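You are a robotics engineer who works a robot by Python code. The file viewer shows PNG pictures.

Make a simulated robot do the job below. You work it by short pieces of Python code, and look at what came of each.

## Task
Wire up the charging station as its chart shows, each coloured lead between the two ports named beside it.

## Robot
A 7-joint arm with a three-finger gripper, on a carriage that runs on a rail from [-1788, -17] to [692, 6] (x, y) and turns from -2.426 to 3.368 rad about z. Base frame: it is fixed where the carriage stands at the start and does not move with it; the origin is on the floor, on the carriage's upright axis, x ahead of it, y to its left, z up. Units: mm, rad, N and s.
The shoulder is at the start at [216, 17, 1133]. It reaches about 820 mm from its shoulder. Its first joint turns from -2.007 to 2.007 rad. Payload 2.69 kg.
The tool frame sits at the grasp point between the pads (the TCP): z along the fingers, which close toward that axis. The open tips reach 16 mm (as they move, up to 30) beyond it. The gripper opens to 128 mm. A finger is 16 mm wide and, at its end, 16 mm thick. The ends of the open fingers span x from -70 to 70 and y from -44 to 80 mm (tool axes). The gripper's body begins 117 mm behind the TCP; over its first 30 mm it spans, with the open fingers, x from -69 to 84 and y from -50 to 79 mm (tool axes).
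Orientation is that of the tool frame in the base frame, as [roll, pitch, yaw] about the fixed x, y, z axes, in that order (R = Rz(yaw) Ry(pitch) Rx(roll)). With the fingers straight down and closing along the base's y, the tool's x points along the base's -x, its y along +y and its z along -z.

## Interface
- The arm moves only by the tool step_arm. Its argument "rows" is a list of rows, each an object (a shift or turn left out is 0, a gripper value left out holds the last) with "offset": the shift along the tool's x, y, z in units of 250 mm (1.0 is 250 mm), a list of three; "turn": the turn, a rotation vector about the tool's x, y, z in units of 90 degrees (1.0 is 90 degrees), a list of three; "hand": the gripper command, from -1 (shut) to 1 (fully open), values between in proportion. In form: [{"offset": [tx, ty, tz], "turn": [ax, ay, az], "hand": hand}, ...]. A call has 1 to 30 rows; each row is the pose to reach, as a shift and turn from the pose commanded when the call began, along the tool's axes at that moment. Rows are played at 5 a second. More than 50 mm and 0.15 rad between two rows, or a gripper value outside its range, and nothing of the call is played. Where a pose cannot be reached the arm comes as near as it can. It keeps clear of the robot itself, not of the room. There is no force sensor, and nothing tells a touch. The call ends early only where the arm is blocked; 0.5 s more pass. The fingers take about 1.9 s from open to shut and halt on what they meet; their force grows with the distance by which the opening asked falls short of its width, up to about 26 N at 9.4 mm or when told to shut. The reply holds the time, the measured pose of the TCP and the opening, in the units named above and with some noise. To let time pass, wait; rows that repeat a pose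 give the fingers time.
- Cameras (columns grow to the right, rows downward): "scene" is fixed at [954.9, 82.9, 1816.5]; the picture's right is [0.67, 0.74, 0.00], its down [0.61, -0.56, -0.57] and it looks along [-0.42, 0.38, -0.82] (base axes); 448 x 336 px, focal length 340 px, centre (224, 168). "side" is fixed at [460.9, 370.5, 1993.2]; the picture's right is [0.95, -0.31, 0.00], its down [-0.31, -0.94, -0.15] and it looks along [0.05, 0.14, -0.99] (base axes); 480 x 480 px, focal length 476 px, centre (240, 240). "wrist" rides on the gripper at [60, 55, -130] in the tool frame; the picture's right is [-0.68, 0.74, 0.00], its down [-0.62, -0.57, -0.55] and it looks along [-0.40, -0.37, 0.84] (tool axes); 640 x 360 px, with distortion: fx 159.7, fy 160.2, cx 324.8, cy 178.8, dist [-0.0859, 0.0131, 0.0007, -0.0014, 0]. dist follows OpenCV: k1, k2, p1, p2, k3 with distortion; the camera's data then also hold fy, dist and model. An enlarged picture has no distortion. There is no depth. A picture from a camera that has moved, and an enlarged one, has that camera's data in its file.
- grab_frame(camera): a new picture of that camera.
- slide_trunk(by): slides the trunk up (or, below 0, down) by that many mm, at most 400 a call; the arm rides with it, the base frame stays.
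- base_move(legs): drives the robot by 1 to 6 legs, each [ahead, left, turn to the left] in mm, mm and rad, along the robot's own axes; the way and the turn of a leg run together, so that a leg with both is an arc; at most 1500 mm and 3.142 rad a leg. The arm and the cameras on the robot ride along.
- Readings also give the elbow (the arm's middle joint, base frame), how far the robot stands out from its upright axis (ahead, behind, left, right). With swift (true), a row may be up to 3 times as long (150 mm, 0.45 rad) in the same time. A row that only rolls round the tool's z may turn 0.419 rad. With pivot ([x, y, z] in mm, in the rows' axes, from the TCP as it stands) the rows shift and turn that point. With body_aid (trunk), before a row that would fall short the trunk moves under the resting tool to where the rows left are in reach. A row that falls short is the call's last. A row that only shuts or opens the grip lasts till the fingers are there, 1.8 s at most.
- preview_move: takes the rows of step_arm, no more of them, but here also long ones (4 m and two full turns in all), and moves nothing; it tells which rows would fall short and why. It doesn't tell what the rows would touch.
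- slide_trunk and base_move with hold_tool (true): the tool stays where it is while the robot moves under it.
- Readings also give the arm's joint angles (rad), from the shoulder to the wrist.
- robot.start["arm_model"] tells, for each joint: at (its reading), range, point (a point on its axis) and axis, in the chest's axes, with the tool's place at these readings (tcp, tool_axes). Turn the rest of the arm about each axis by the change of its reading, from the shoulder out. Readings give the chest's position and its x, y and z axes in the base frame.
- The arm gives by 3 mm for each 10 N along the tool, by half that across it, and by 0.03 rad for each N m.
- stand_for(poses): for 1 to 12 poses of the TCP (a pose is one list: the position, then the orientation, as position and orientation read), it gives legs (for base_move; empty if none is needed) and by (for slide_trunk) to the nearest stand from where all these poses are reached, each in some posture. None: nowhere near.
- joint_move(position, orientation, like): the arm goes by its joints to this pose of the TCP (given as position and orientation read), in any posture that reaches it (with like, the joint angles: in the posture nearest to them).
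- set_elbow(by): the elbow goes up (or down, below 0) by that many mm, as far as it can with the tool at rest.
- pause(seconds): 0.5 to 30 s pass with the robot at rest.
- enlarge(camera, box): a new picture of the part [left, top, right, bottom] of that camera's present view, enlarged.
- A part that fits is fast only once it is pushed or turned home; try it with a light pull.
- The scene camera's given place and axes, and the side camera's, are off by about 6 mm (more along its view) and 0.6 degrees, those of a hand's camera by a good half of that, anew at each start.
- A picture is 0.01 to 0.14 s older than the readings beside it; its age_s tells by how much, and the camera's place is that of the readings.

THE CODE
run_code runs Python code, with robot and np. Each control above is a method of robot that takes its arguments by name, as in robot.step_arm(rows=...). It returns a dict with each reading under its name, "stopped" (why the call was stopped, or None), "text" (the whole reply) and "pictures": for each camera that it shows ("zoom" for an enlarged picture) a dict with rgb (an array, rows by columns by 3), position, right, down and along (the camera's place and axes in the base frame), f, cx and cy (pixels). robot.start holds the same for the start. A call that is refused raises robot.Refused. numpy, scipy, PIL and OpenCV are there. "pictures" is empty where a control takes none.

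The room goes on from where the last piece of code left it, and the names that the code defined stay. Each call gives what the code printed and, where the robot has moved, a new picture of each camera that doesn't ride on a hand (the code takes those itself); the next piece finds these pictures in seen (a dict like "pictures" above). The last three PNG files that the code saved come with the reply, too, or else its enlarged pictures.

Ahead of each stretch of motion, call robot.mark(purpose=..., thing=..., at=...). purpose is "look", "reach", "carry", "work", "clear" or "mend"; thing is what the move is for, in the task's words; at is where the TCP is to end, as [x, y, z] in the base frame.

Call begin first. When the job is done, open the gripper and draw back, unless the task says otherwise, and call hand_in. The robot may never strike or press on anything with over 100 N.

Request:
begin()

```text
The code runs in /workdir/runs/start0.
time: 0.0
position: [444.2, 159.4, 1194.1]
orientation: [3.14, 0.0, 3.14]
grip_width: 127.9
joint angles: [-0.112, -0.442, 0.003, 1.574, -0.611, 1.902, -0.059]
elbow: [248.9, 38.6, 1439.8]
trunk travel left (down, up): [-770.0, 220.0]
robot x, y, heading: [0.0, 0.7, -0.002]
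stands out: [903.0, 1999.0, 253.0, 218.0]
chest position: [-0.4, 1.2, 1152.7]
chest axes: [[1.0, 0.0, 0.0], [0.0, 1.0, 0.0], [0.0, 0.0, 1.0]]
at 0 s; pictures: scene, side
```

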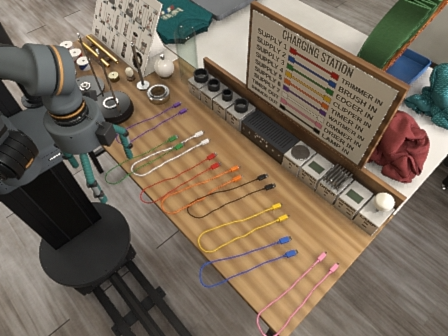

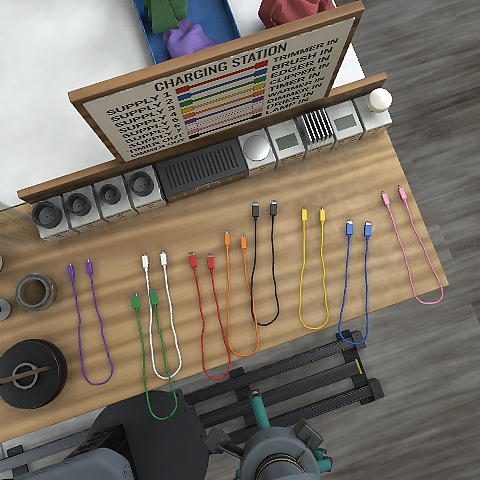

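```python
import PIL.Image as I
def sv(p,name):
    I.fromarray(p['rgb']).save(name)
print(robot.start.keys())
print(robot.start['arm_model'])
for k,p in robot.start['pictures'].items():
    print(k,{a:b for a,b in p.items() if a!='rgb'})
r=robot.enlarge(camera='scene',box=[240,0,410,170]); sv(r['pictures']['zoom'],'a.png'); print({a:b for a,b in r['pictures']['zoom'].items() if a!='rgb'}, r['pictures']['zoom']['rgb'].shape)
r=robot.enlarge(camera='side',box=[70,20,370,180]); sv(r['pictures']['zoom'],'b.png')
r=robot.grab_frame(camera='wrist'); sv(r['pictures']['wrist'],'c.png'); print({a:b for a,b in r['pictures']['wrist'].items() if a!='rgb'})
print(r['text'])
```

```text
dict_keys(['stopped', 'text', 'time', 'position', 'orientation', 'grip_width', 'joint angles', 'elbow', 'trunk travel left (down, up)', 'robot x, y, heading', 'stands out', 'chest position', 'chest axes', 'pictures', 'arm_model'])
{'at': [-0.11118, -0.44087, 0.00332, 1.57376, -0.61087, 1.90189, -0.05899], 'range': [[-1.95477, 1.95477], [-2.35619, 2.35619], [-0.31416, 2.70526], [0.03491, 2.56563], [-2.86234, 2.86234], [-2.86234, 2.86234], [-3.00197, 3.00197]], 'point': [[60.0, 0.0, -100.0], [216.0, 17.4, -20.0], [216.0, 17.4, 0.0], [246.7, 36.3, 287.1], [310.4, 75.5, 321.7], [445.4, 158.6, 320.7], [445.4, 158.7, 250.7]], 'axis': [[0.0, 0.0, -1.0], [0.0, 0.0, -1.0], [-0.5243, 0.8515, 0.0], [-0.5243, 0.8515, 0.0], [0.8515, 0.5243, -0.0062], [0.0513, 0.8646, -0.4998], [0.0, 0.0004, -1.0]], 'slides': [False, False, False, False, False, False, False], 'tcp': [445.4, 158.8, 40.7], 'tool_axes': [[-1.0, 0.0004, 0.0], [0.0004, 1.0, 0.0004], [0.0, 0.0004, -1.0]]}
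scene {'position': array([ 954.9,   82.9, 1816.5]), 'right': array([0.6746, 0.7382, 0.    ]), 'down': array([ 0.6081, -0.5558, -0.5668]), 'along': array([-0.4184,  0.3824, -0.8238]), 'f': 339.6, 'cx': 224.0, 'cy': 168.0, 'age_s': 0.051}
wrist {'position': array([ 384.4,  213.2, 1322.8]), 'right': array([0.6759, 0.737 , 0.0022]), 'down': array([ 0.6148, -0.5655,  0.5497]), 'along': array([ 0.4064, -0.3702, -0.8353]), 'f': 159.7, 'cx': 324.8, 'cy': 178.8, 'fy': 160.2, 'dist': array([-0.0859,  0.0131,  0.0007, -0.0014,  0.    ]), 'model': 'radial', 'age_s': 0.041}
side {'position': array([ 460.9,  370.5, 1993.2]), 'right': array([ 0.9498, -0.3129,  0.    ]), 'down': array([-0.3095, -0.9394, -0.1476]), 'along': array([ 0.0462,  0.1402, -0.9891]), 'f': 476.3, 'cx': 240.0, 'cy': 240.0, 'age_s': 0.037}
{'position': array([ 954.9,   82.9, 1816.5]), 'right': array([0.6746, 0.7382, 0.    ]), 'down': array([ 0.6081, -0.5558, -0.5668]), 'along': array([-0.4184,  0.3824, -0.8238]), 'f': 671.3, 'cx': 24.4, 'cy': 332.0, 'age_s': 0.051} (336, 448, 3)
{'position': array([ 384.4,  213.2, 1322.8]), 'right': array([0.6759, 0.737 , 0.0022]), 'down': array([ 0.6148, -0.5655,  0.5497]), 'along': array([ 0.4064, -0.3702, -0.8353]), 'f': 159.7, 'cx': 324.8, 'cy': 178.8, 'fy': 160.2, 'dist': array([-0.0859,  0.0131,  0.0007, -0.0014,  0.    ]), 'model': 'radial', 'age_s': 0.041}
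taken
at 0 s; pictures: a.png, b.png, c.png
```

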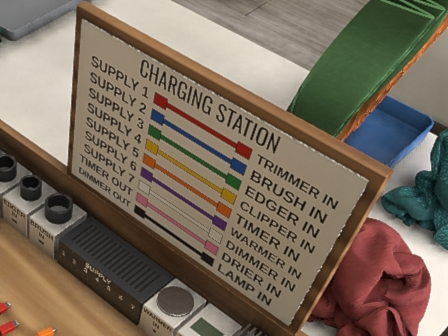

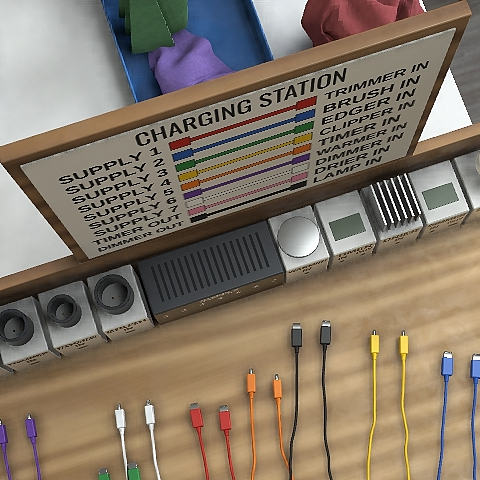

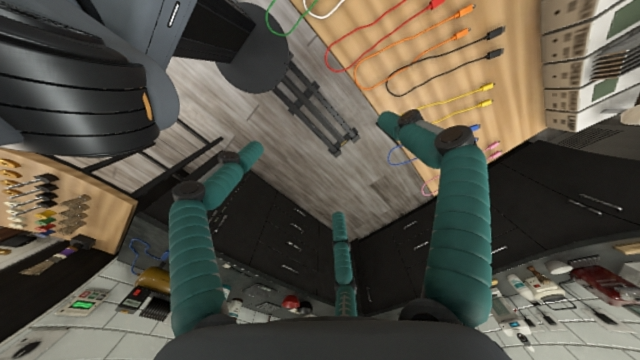

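```python
def zoom(cam,box,scale=2):
    r=robot.enlarge(camera=cam,box=box); p=r['pictures']['zoom']; return p
def up(a,s): 
    return np.array(I.fromarray(a).resize((int(a.shape[1]*s),int(a.shape[0]*s)),I.LANCZOS))
def save(a,name): I.fromarray(a).save(name)
p=zoom('scene',[270,35,370,140]); save(up(p['rgb'],2),'a.png'); print(p['rgb'].shape,p['f'])
p=zoom('scene',[230,110,305,166]); p2=zoom('scene',[180,70,255,126]); p3=zoom('scene',[275,145,350,201]); p4=zoom('scene',[320,185,395,241])
save(up(np.vstack([np.hstack([p2['rgb'],p['rgb']]),np.hstack([p3['rgb'],p4['rgb']])]),1.5),'b.png'); print(p['f'])
p=zoom('wrist',[510,0,640,140]); save(up(p['rgb'],2),'c.png'); print(p['rgb'].shape,p['f'])
```

```text
(336, 448, 3) 1086.8
2028.7
(358, 640, 3) 346.9
at 0 s; pictures: a.png, b.png, c.png
```

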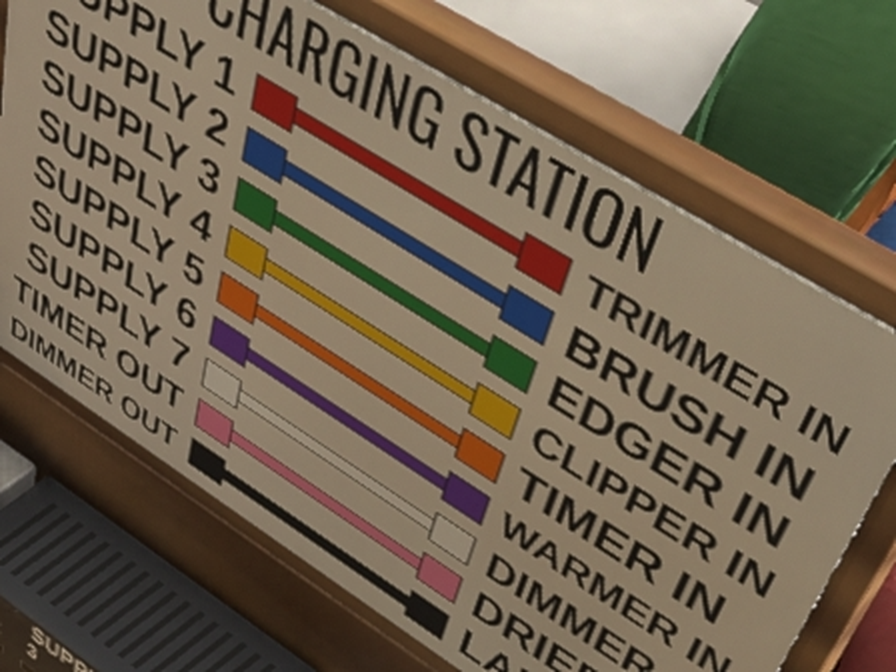

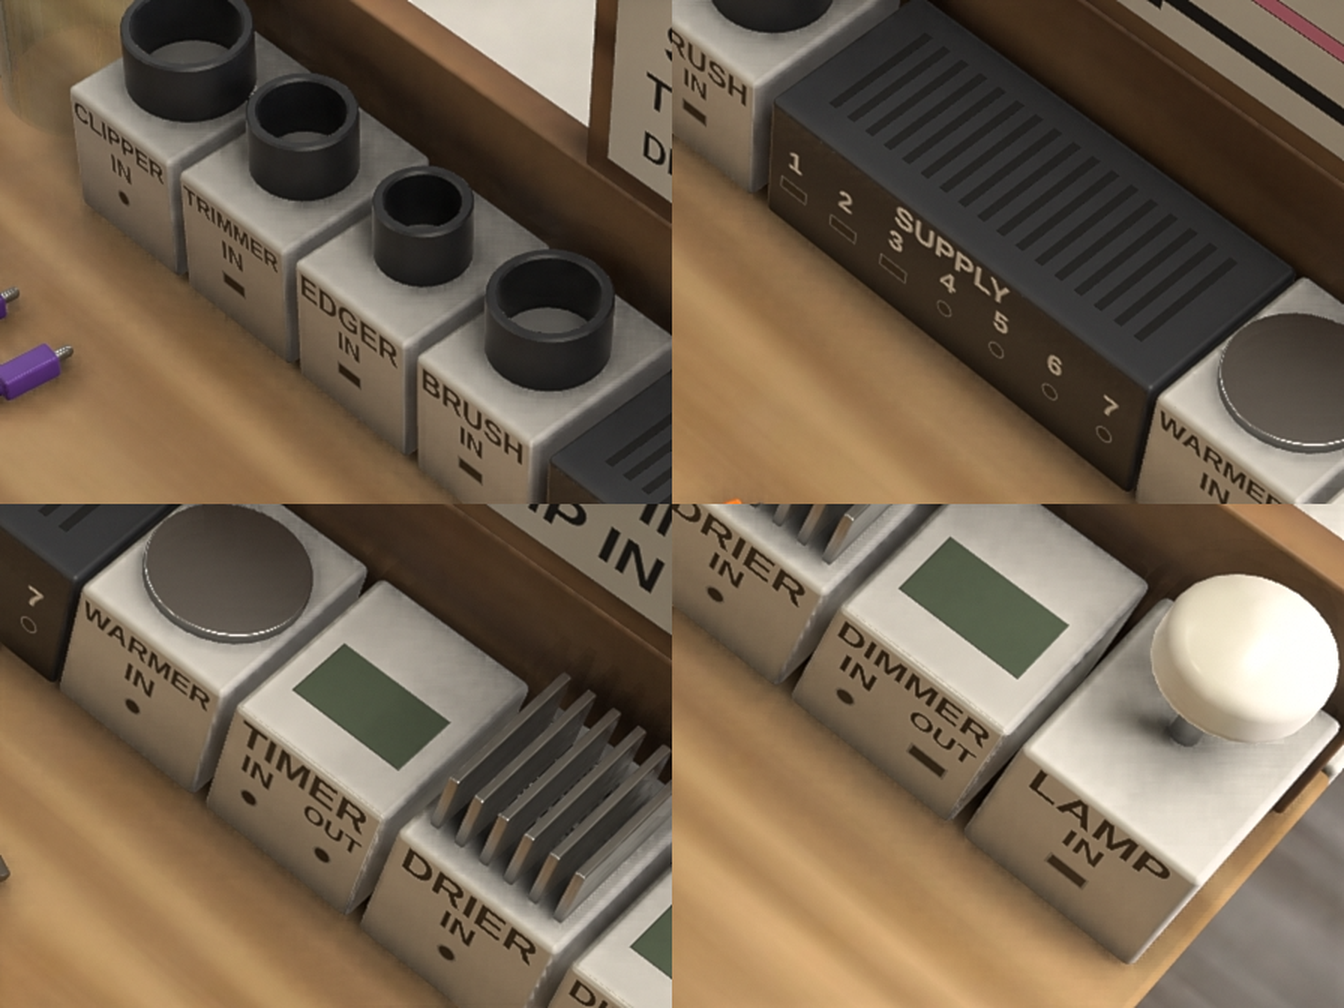

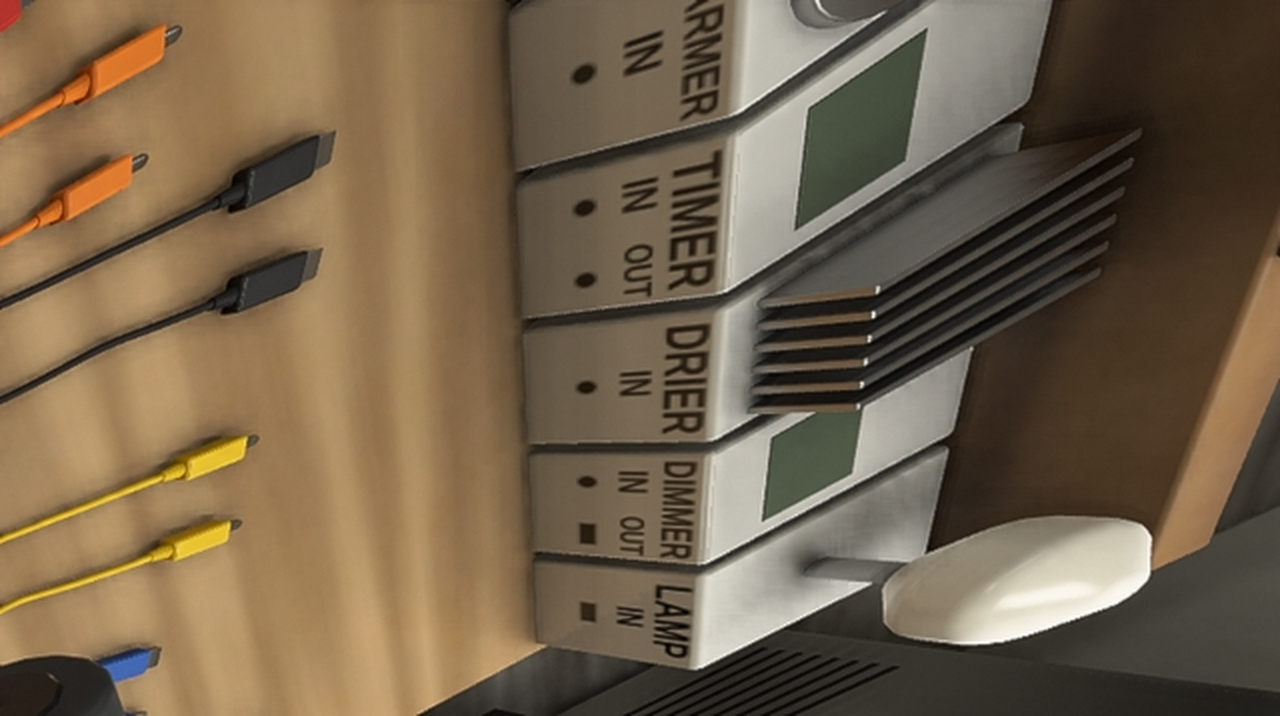

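```python
Z={}
boxes={'purple':[40,230,120,310],'white':[115,240,195,320],'red':[180,215,260,295],'black':[235,175,315,255],'yellow':[300,180,380,260],'pink':[360,160,440,240]}
for k,b in boxes.items():
    Z['side_'+k]=zoom('side',b)
ks=list(boxes)
save(np.vstack([np.hstack([Z['side_'+k]['rgb'] for k in ks[:3]]),np.hstack([Z['side_'+k]['rgb'] for k in ks[3:]])]),'a.png')
boxes2={'purple':[140,85,215,141],'white':[150,115,225,171],'red':[185,140,260,196],'black':[220,155,295,211],'yellow':[245,195,320,251],'pink':[275,230,350,286]}
for k,b in boxes2.items():
    Z['scene_'+k]=zoom('scene',b)
save(np.vstack([np.hstack([Z['scene_'+k]['rgb'] for k in ks[:3]]),np.hstack([Z['scene_'+k]['rgb'] for k in ks[3:]])]),'b.png')
p=zoom('scene',[240,70,370,168]); save(up(p['rgb'],2),'c.png')
```

```text
at 0 s; pictures: a.png, b.png, c.png
```

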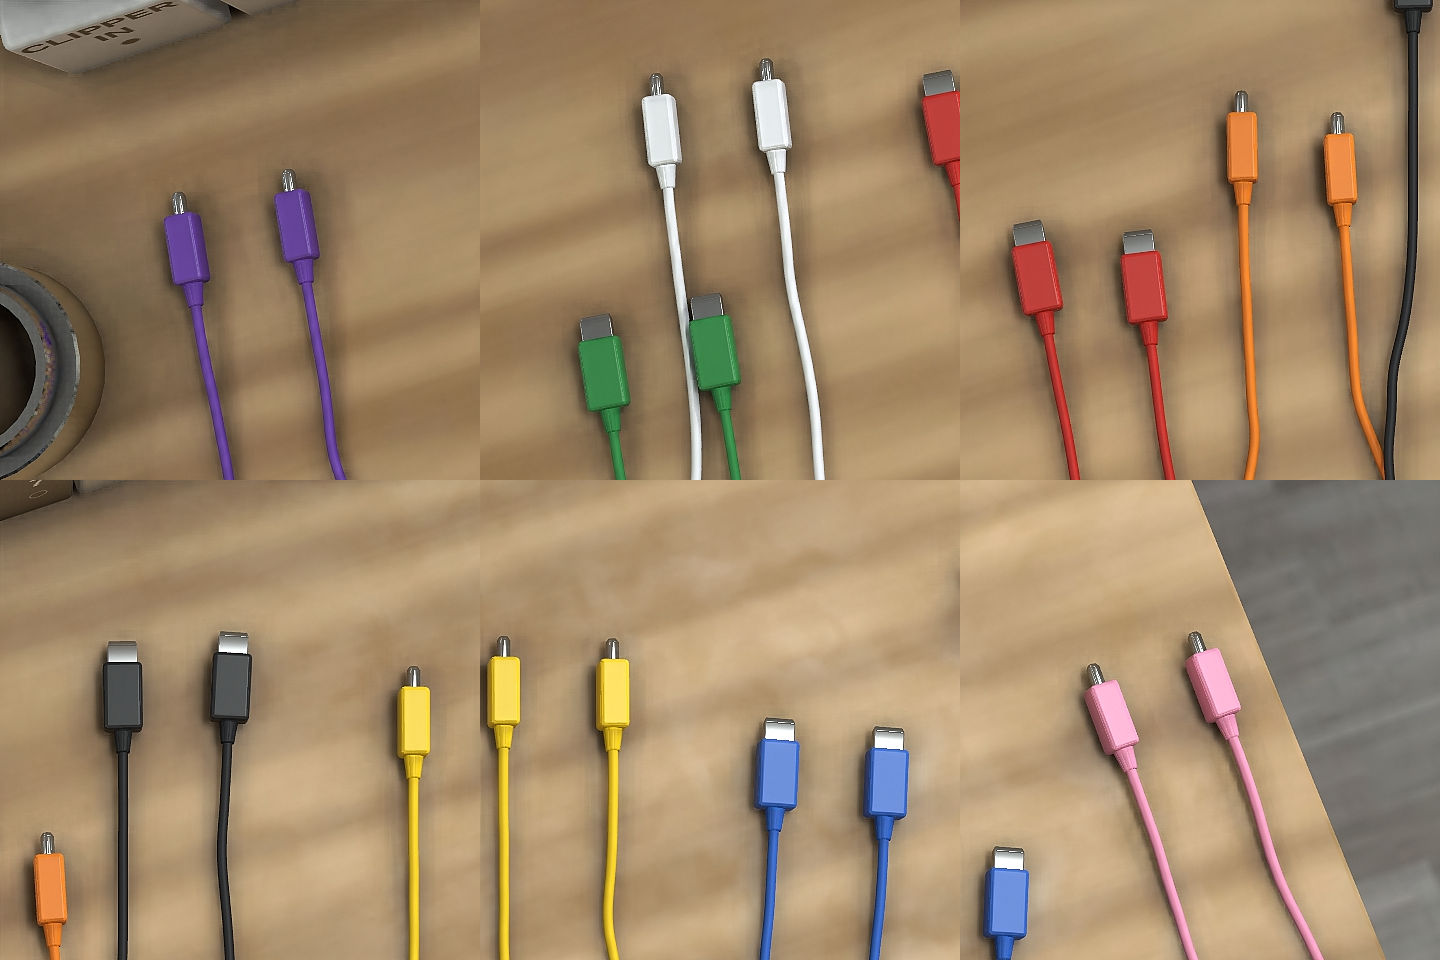

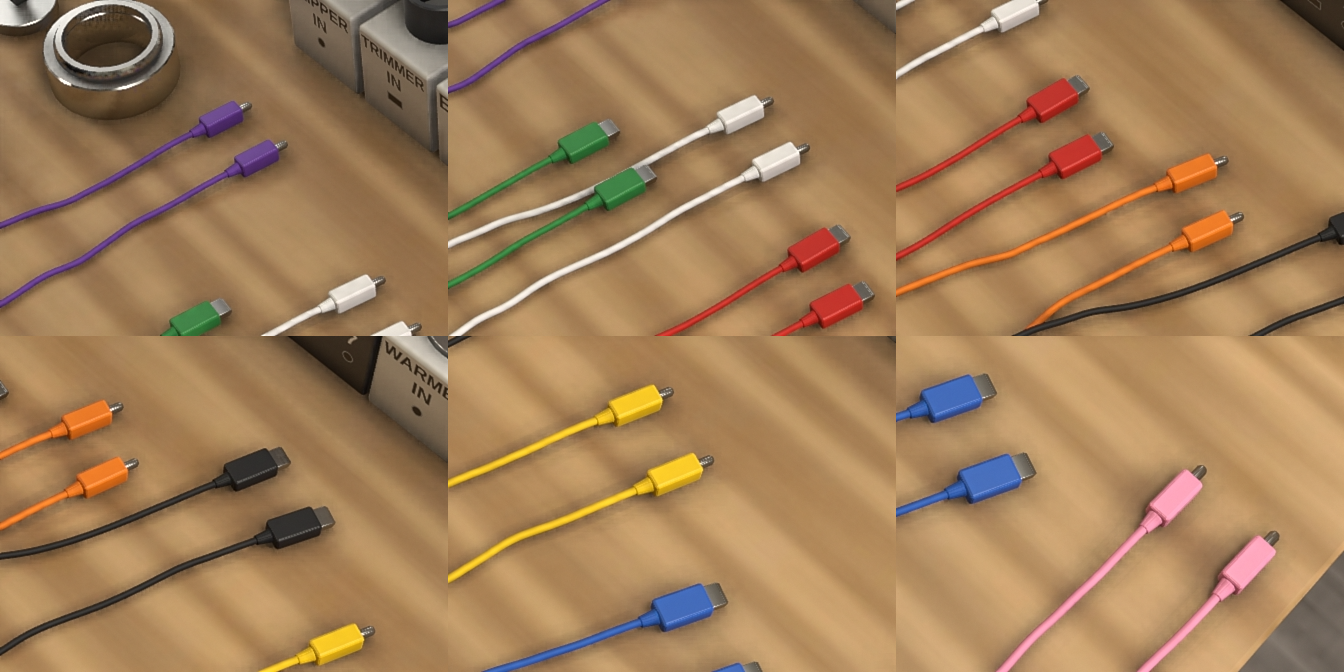

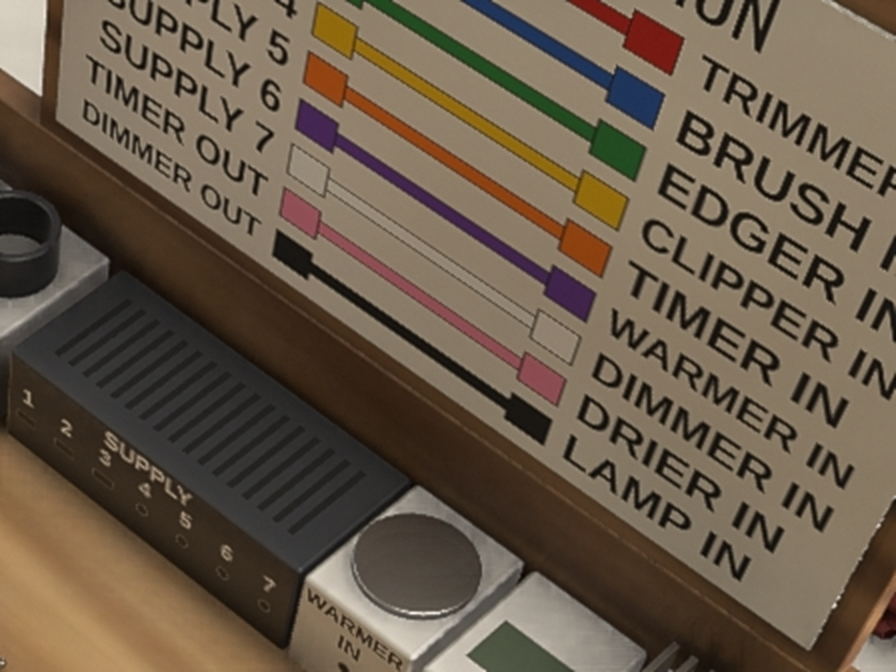

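```python
import cv2, pickle, time
from scipy.spatial.transform import Rotation as Rot
def camd(p):
    return dict(C=np.array(p['position'],float),R=np.array([p['right'],p['down'],p['along']],float),f=float(p['f']),cx=float(p['cx']),cy=float(p['cy']))
def mosaic(cam,S=6,region=None):
    base=robot.start['pictures'][cam]
    H,W=base['rgb'].shape[:2]
    out=np.zeros((H*S,W*S,3),np.uint8)
    bw,bh=W/S,H/S
    for i in range(S):
        for j in range(S):
            box=[j*bw,i*bh,(j+1)*bw,(i+1)*bh]
            if region is not None and (box[2]<region[0] or box[0]>region[2] or box[3]<region[1] or box[1]>region[3]): continue
            p=robot.enlarge(camera=cam,box=box)['pictures']['zoom']
            s=base['f']*S/p['f']
            ox=base['cx']*S-p['cx']*s; oy=base['cy']*S-p['cy']*s
            if abs(s-1)>0.002 or abs(ox-j*W)>0.3 or abs(oy-i*H)>0.3: print('odd',i,j,s,ox,oy)
            out[i*H:(i+1)*H,j*W:(j+1)*W]=p['rgb']
    return out
t=time.time()
M0={c:mosaic(c) for c in ['scene','side']}
print(time.time()-t)
save(M0['scene'],'/workdir/runs/start0/scene0.png'); save(M0['side'],'/workdir/runs/start0/side0.png')
save(up(M0['scene'],0.6),'a.png'); save(up(M0['side'],0.5),'b.png')
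print(robot.grab_frame(camera='side')['time'] if 'time' in robot.grab_frame(camera='side') else None)
```

```text
37.23276925086975
None
at 0 s; pictures: a.png, b.png
```

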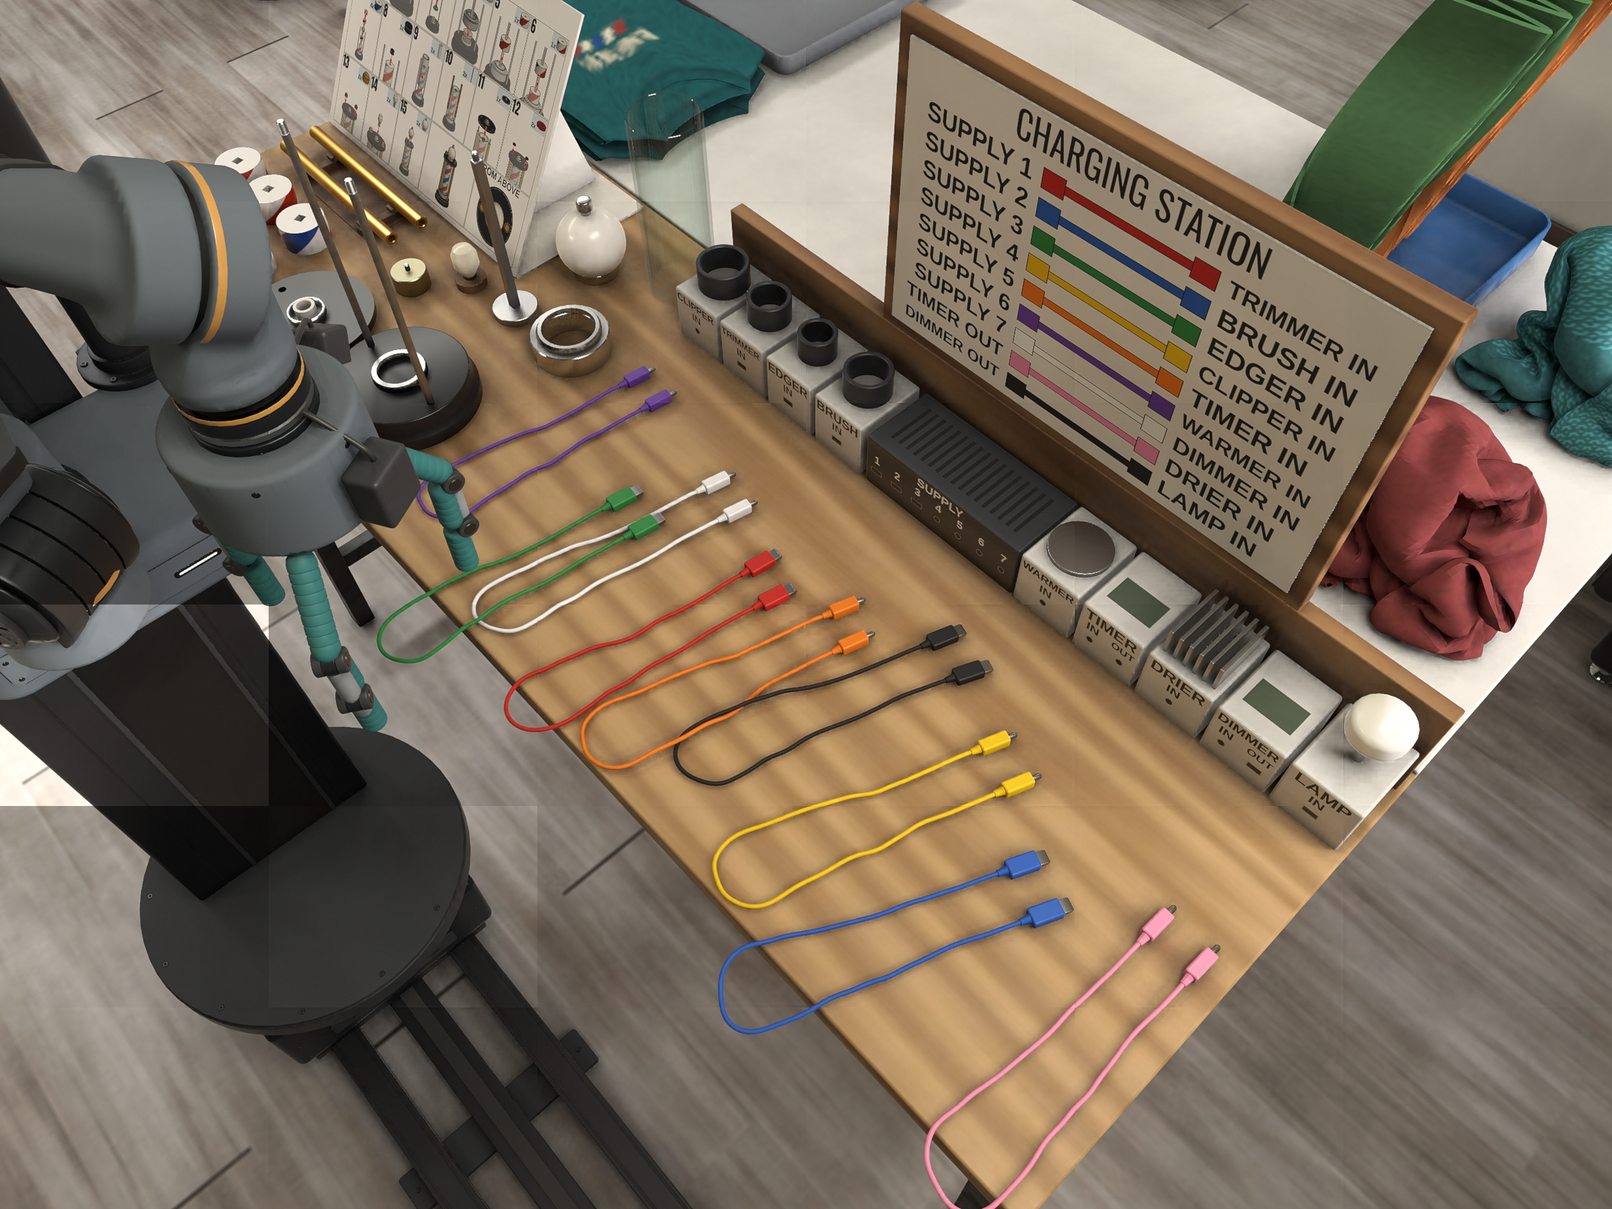

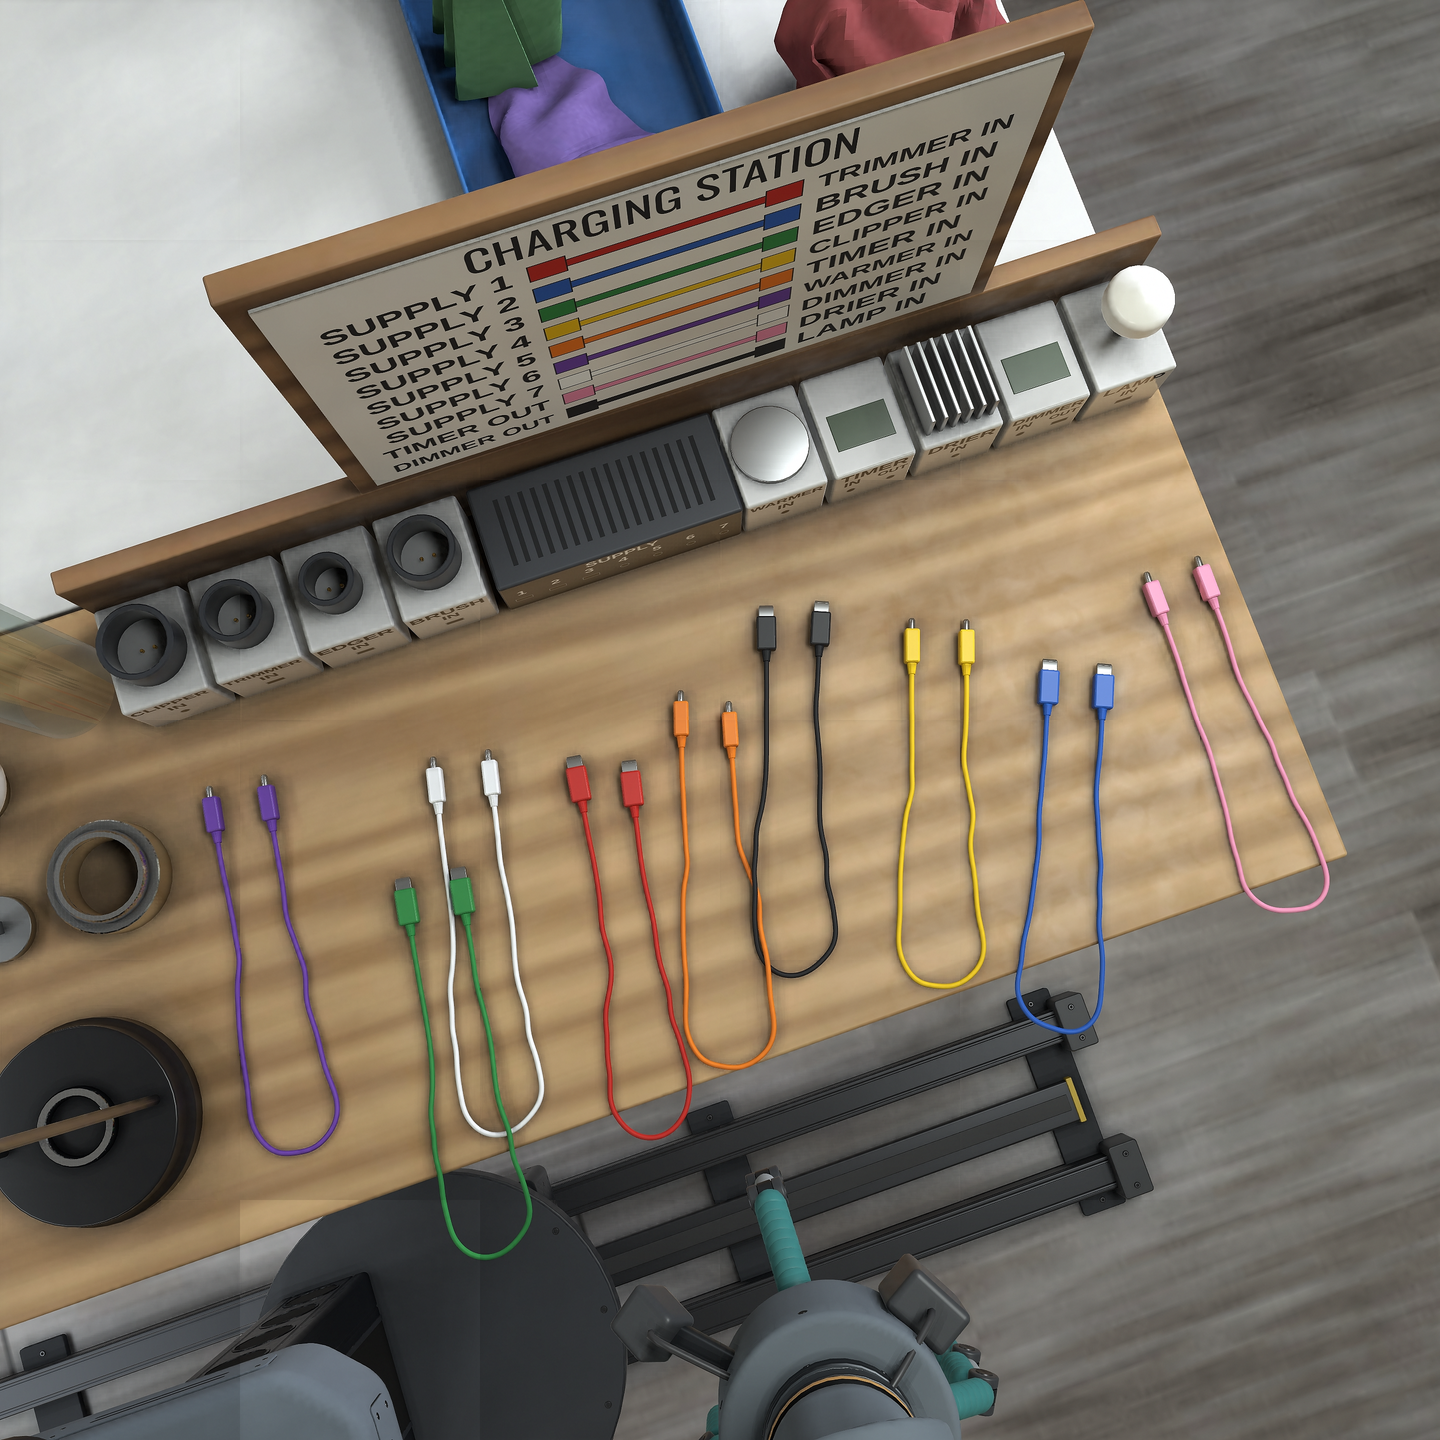

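```python
CAM={c:camd(robot.start['pictures'][c]) for c in ['scene','side']}
def ortho(R):
    u,s,vt=np.linalg.svd(R); return u@vt
for c in CAM: CAM[c]['R']=ortho(CAM[c]['R'])
def ray(c,uv):
    d=c['R'].T@np.array([(uv[0]-c['cx'])/c['f'],(uv[1]-c['cy'])/c['f'],1.]); return d/np.linalg.norm(d)
def proj(c,P):
    q=(np.atleast_2d(P)-c['C'])@c['R'].T
    r=np.stack([q[:,0]/q[:,2]*c['f']+c['cx'],q[:,1]/q[:,2]*c['f']+c['cy']],1)
    return r[0] if np.ndim(P)==1 else r
def tri(obs):
    A=np.zeros((3,3));b=np.zeros(3)
    for c,uv in obs:
        d=ray(c,uv);Mx=np.eye(3)-np.outer(d,d);A+=Mx;b+=Mx@c['C']
    P=np.linalg.solve(A,b)
    return P,[np.linalg.norm(np.cross(P-c['C'],ray(c,uv))) for c,uv in obs]
def onplane(c,uv,n,d0):
    d=ray(c,uv); n=np.array(n,float); return c['C']+d*(d0-n@c['C'])/(n@d)
pl={'purpleL':((637,377),(213,815)),'purpleR':((658,401),(267,803)),'whiteL':((717,482),(435,787)),'whiteR':((738,510),(490,779)),
'greenL':((621,499),(406,907)),'greenR':((644,526),(461,896)),'redL':((761,562),(578,784)),'redR':((774,597),(632,789)),
'orangeL':((845,607),(681,718)),'orangeR':((852,642),(730,729)),'blackL':((944,637),(766,633)),'blackR':((970,672),(821,628)),
'yellowL':((994,742),(912,646)),'yellowR':((1018,784),(966,647)),'blueL':((1023,865),(1049,688)),'blueR':((1048,913),(1104,692)),
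'pinkL':((1158,923),(1155,598)),'pinkR':((1202,963),(1206,582))}
po={'CLIPPER':((697,330),(185,712)),'TRIMMER':((741,367),(273,680)),'EDGER':((788,402),(362,651)),'BRUSH':((836,440),(452,622)),
'WARMER':((1042,602),(785,512)),'TIMERIN':((1089,639),(850,490)),'TIMEROUT':((1118,662),(890,477)),'DRIER':((1168,701),(955,455)),'DIMIN':((1220,742),(1020,434)),'DIMOUT':((1253,769),(1060,421)),'LAMP':((1310,812),(1125,400))}
np.set_printoptions(precision=2,suppress=True,linewidth=160)
for D in (pl,po):
  for k,(a,b) in D.items():
    P,e=tri([(CAM['scene'],np.array(a)/3.6),(CAM['side'],np.array(b)/3)]); print(k,P,np.round(e,1))
save(up(M0['scene'][700:1100,1350:1800],3),'a.png')
save(up(M0['side'][950:1300,950:1550],2.4),'b.png')
save(up(M0['scene'][550:1300,200:900],1.6),'c.png')
```

```text
purpleL [108.12 593.43 848.45] [7.8 7.8]
purpleR [151.14 589.11 846.78] [7.3 7.3]
whiteL [284.4  559.62 850.39] [8.5 8.5]
whiteR [328.09 551.38 851.46] [8. 8.]
greenL [234.34 474.6  848.3 ] [7.6 7.6]
greenR [278.75 469.38 849.75] [7.9 7.9]
redL [393.98 525.   852.82] [7.7 7.7]
redR [433.64 507.37 851.99] [7.3 7.3]
orangeL [488.71 549.5  852.7 ] [7.1 7.1]
orangeR [522.84 527.61 853.39] [6. 6.]
blackL [576.34 594.42 852.79] [7.1 7.1]
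blackR [619.9  583.77 854.38] [6.8 6.8]
yellowL [684.77 545.88 856.3 ] [6.5 6.5]
yellowR [726.36 531.48 855.27] [6.4 6.4]
blueL [778.9  478.87 855.25] [6.7 6.7]
blueR [820.1  462.18 856.11] [7.2 7.2]
pinkL [886.03 521.17 857.87] [6.5 6.5]
pinkR [929.96 520.47 858.96] [6.5 6.5]
CLIPPER [115.49 675.28 870.95] [7.7 7.7]
TRIMMER [186.39 679.59 863.01] [6.7 6.7]
EDGER [261.84 679.88 865.91] [7.4 7.4]
BRUSH [337.54 679.2  868.28] [7.2 7.2]
WARMER [620.11 679.41 874.46] [6.1 6.1]
TIMERIN [676.34 680.56 873.67] [6.1 6.1]
TIMEROUT [710.53 680.29 874.72] [5.9 5.9]
DRIER [766.69 680.85 875.58] [5.7 5.7]
DIMIN [822.76 680.67 876.78] [5.7 5.7]
DIMOUT [857.6  680.76 876.35] [5.5 5.5]
LAMP [913.42 680.32 879.7 ] [5.9 5.9]
at 0 s; pictures: a.png, b.png, c.png
```

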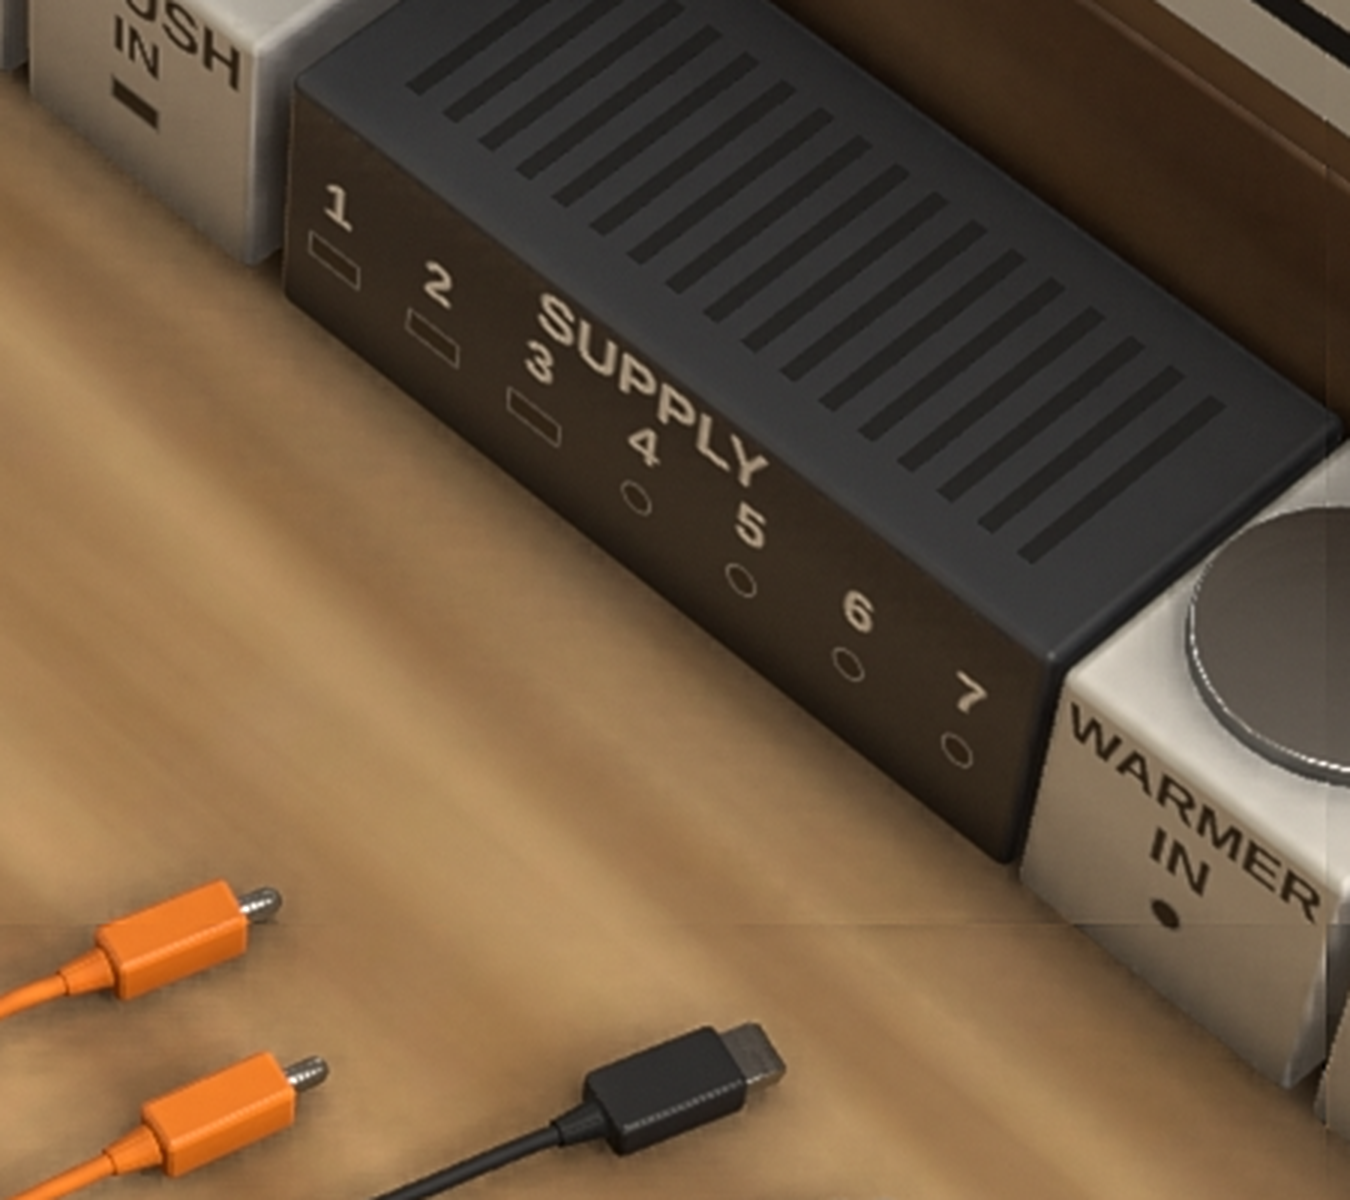

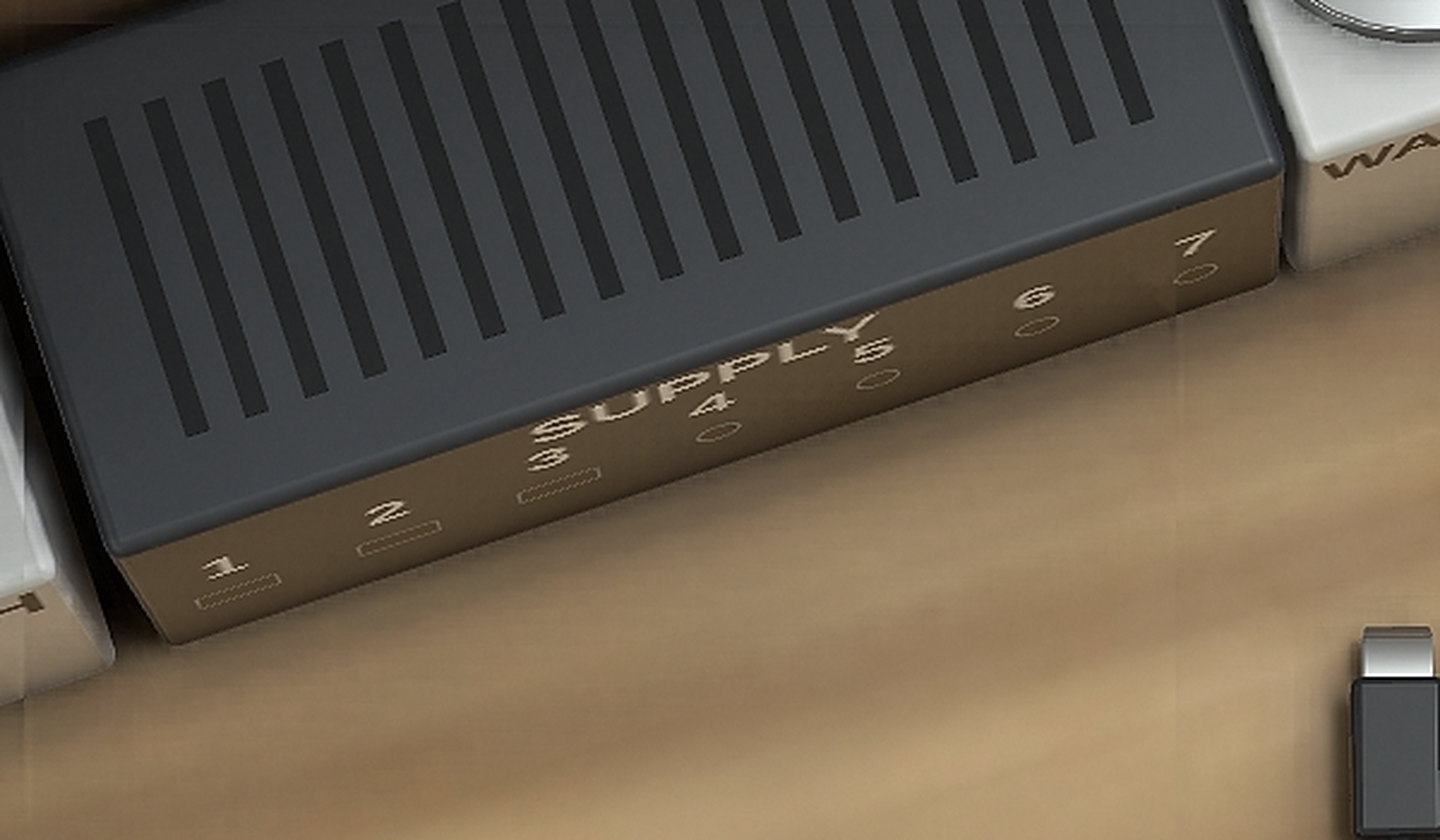

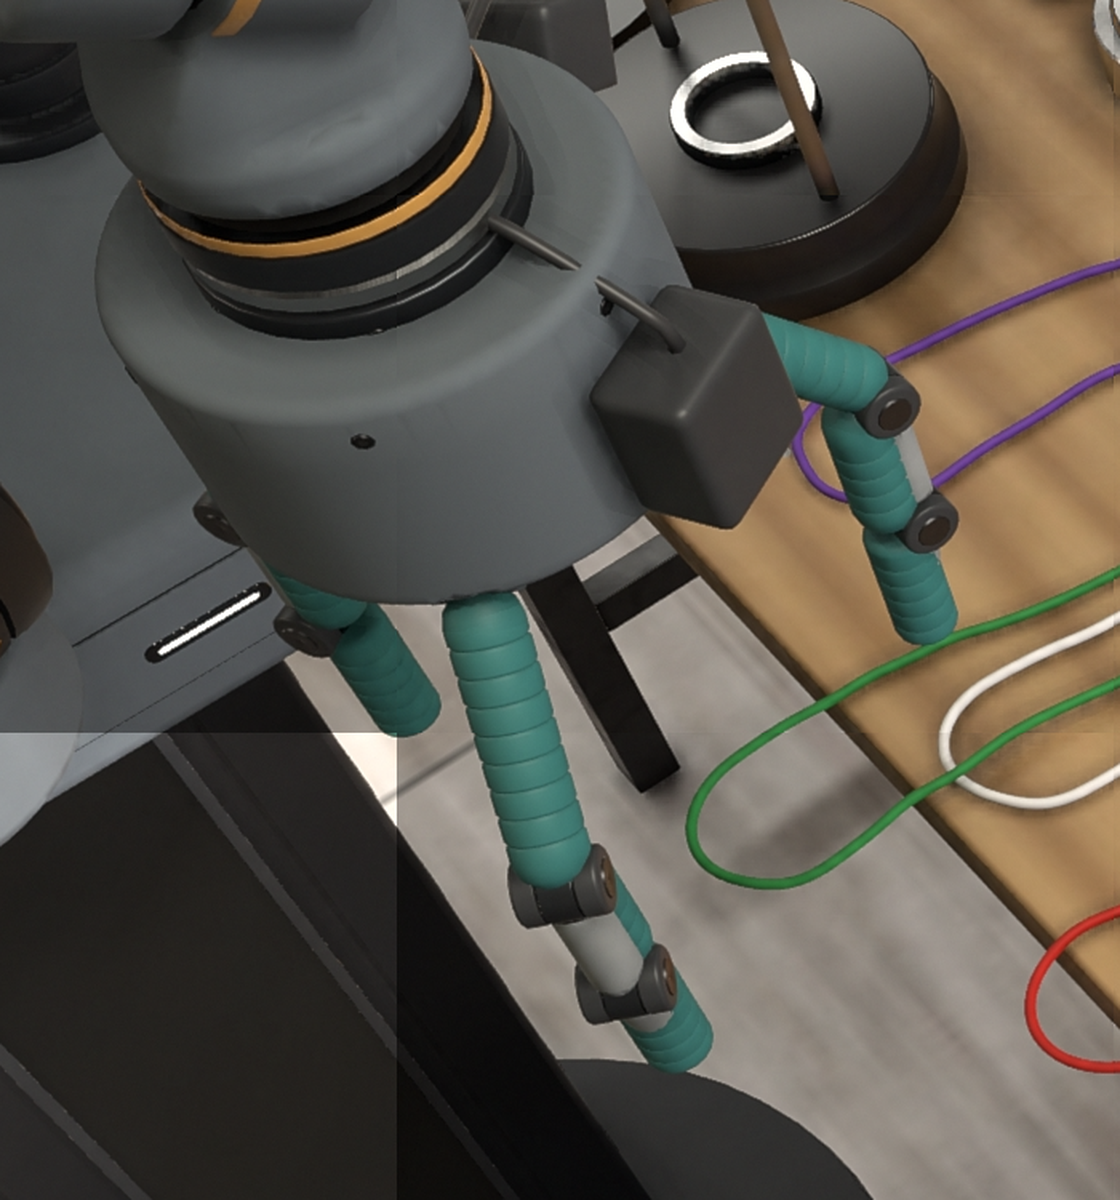

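```python
WB=dict(p=np.array([60,55,-130.]))
r=robot.enlarge(camera='wrist',box=[520,10,627,70]); p=r['pictures']['zoom']; print({a:b for a,b in p.items() if a!='rgb'}); print(r.keys(), r['text'])
W0=[]
for box in [[520,0,627,60],[520,55,627,115],[520,100,627,160],[420,0,527,60],[420,50,527,110],[420,100,527,160]]:
    W0.append(robot.enlarge(camera='wrist',box=box)['pictures']['zoom']); print({a:b for a,b in W0[-1].items() if a in('f','cx','cy','along','position')})
save(np.vstack([np.hstack([W0[3+i]['rgb'],W0[i]['rgb']]) for i in range(3)]),'a.png')
```

```text
{'position': array([ 384.4,  213.2, 1322.8]), 'right': array([0.68, 0.74, 0.  ]), 'down': array([ 0.61, -0.57,  0.55]), 'along': array([ 0.41, -0.37, -0.84]), 'f': 758.2, 'cx': -1026.2, 'cy': 936.9, 'age_s': 0.041}
dict_keys(['stopped', 'text', '4.75 times; it has an f, cx and cy of its own', 'pictures']) 4.75 times; it has an f, cx and cy of its own
{'position': array([ 384.4,  213.2, 1322.8]), 'along': array([ 0.41, -0.37, -0.84]), 'f': 752.0, 'cx': -1013.6, 'cy': 982.4}
{'position': array([ 384.4,  213.2, 1322.8]), 'along': array([ 0.41, -0.37, -0.84]), 'f': 795.3, 'cx': -1094.7, 'cy': 719.8}
{'position': array([ 384.4,  213.2, 1322.8]), 'along': array([ 0.41, -0.37, -0.84]), 'f': 807.9, 'cx': -1116.9, 'cy': 467.4}
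{'position': array([ 384.4,  213.2, 1322.8]), 'along': array([ 0.41, -0.37, -0.84]), 'f': 717.8, 'cx': -447.9, 'cy': 937.6}
{'position': array([ 384.4,  213.2, 1322.8]), 'along': array([ 0.41, -0.37, -0.84]), 'f': 728.0, 'cx': -450.3, 'cy': 687.6}
{'position': array([ 384.4,  213.2, 1322.8]), 'along': array([ 0.41, -0.37, -0.84]), 'f': 748.5, 'cx': -462.6, 'cy': 438.9}
at 0 s; pictures: a.png
```

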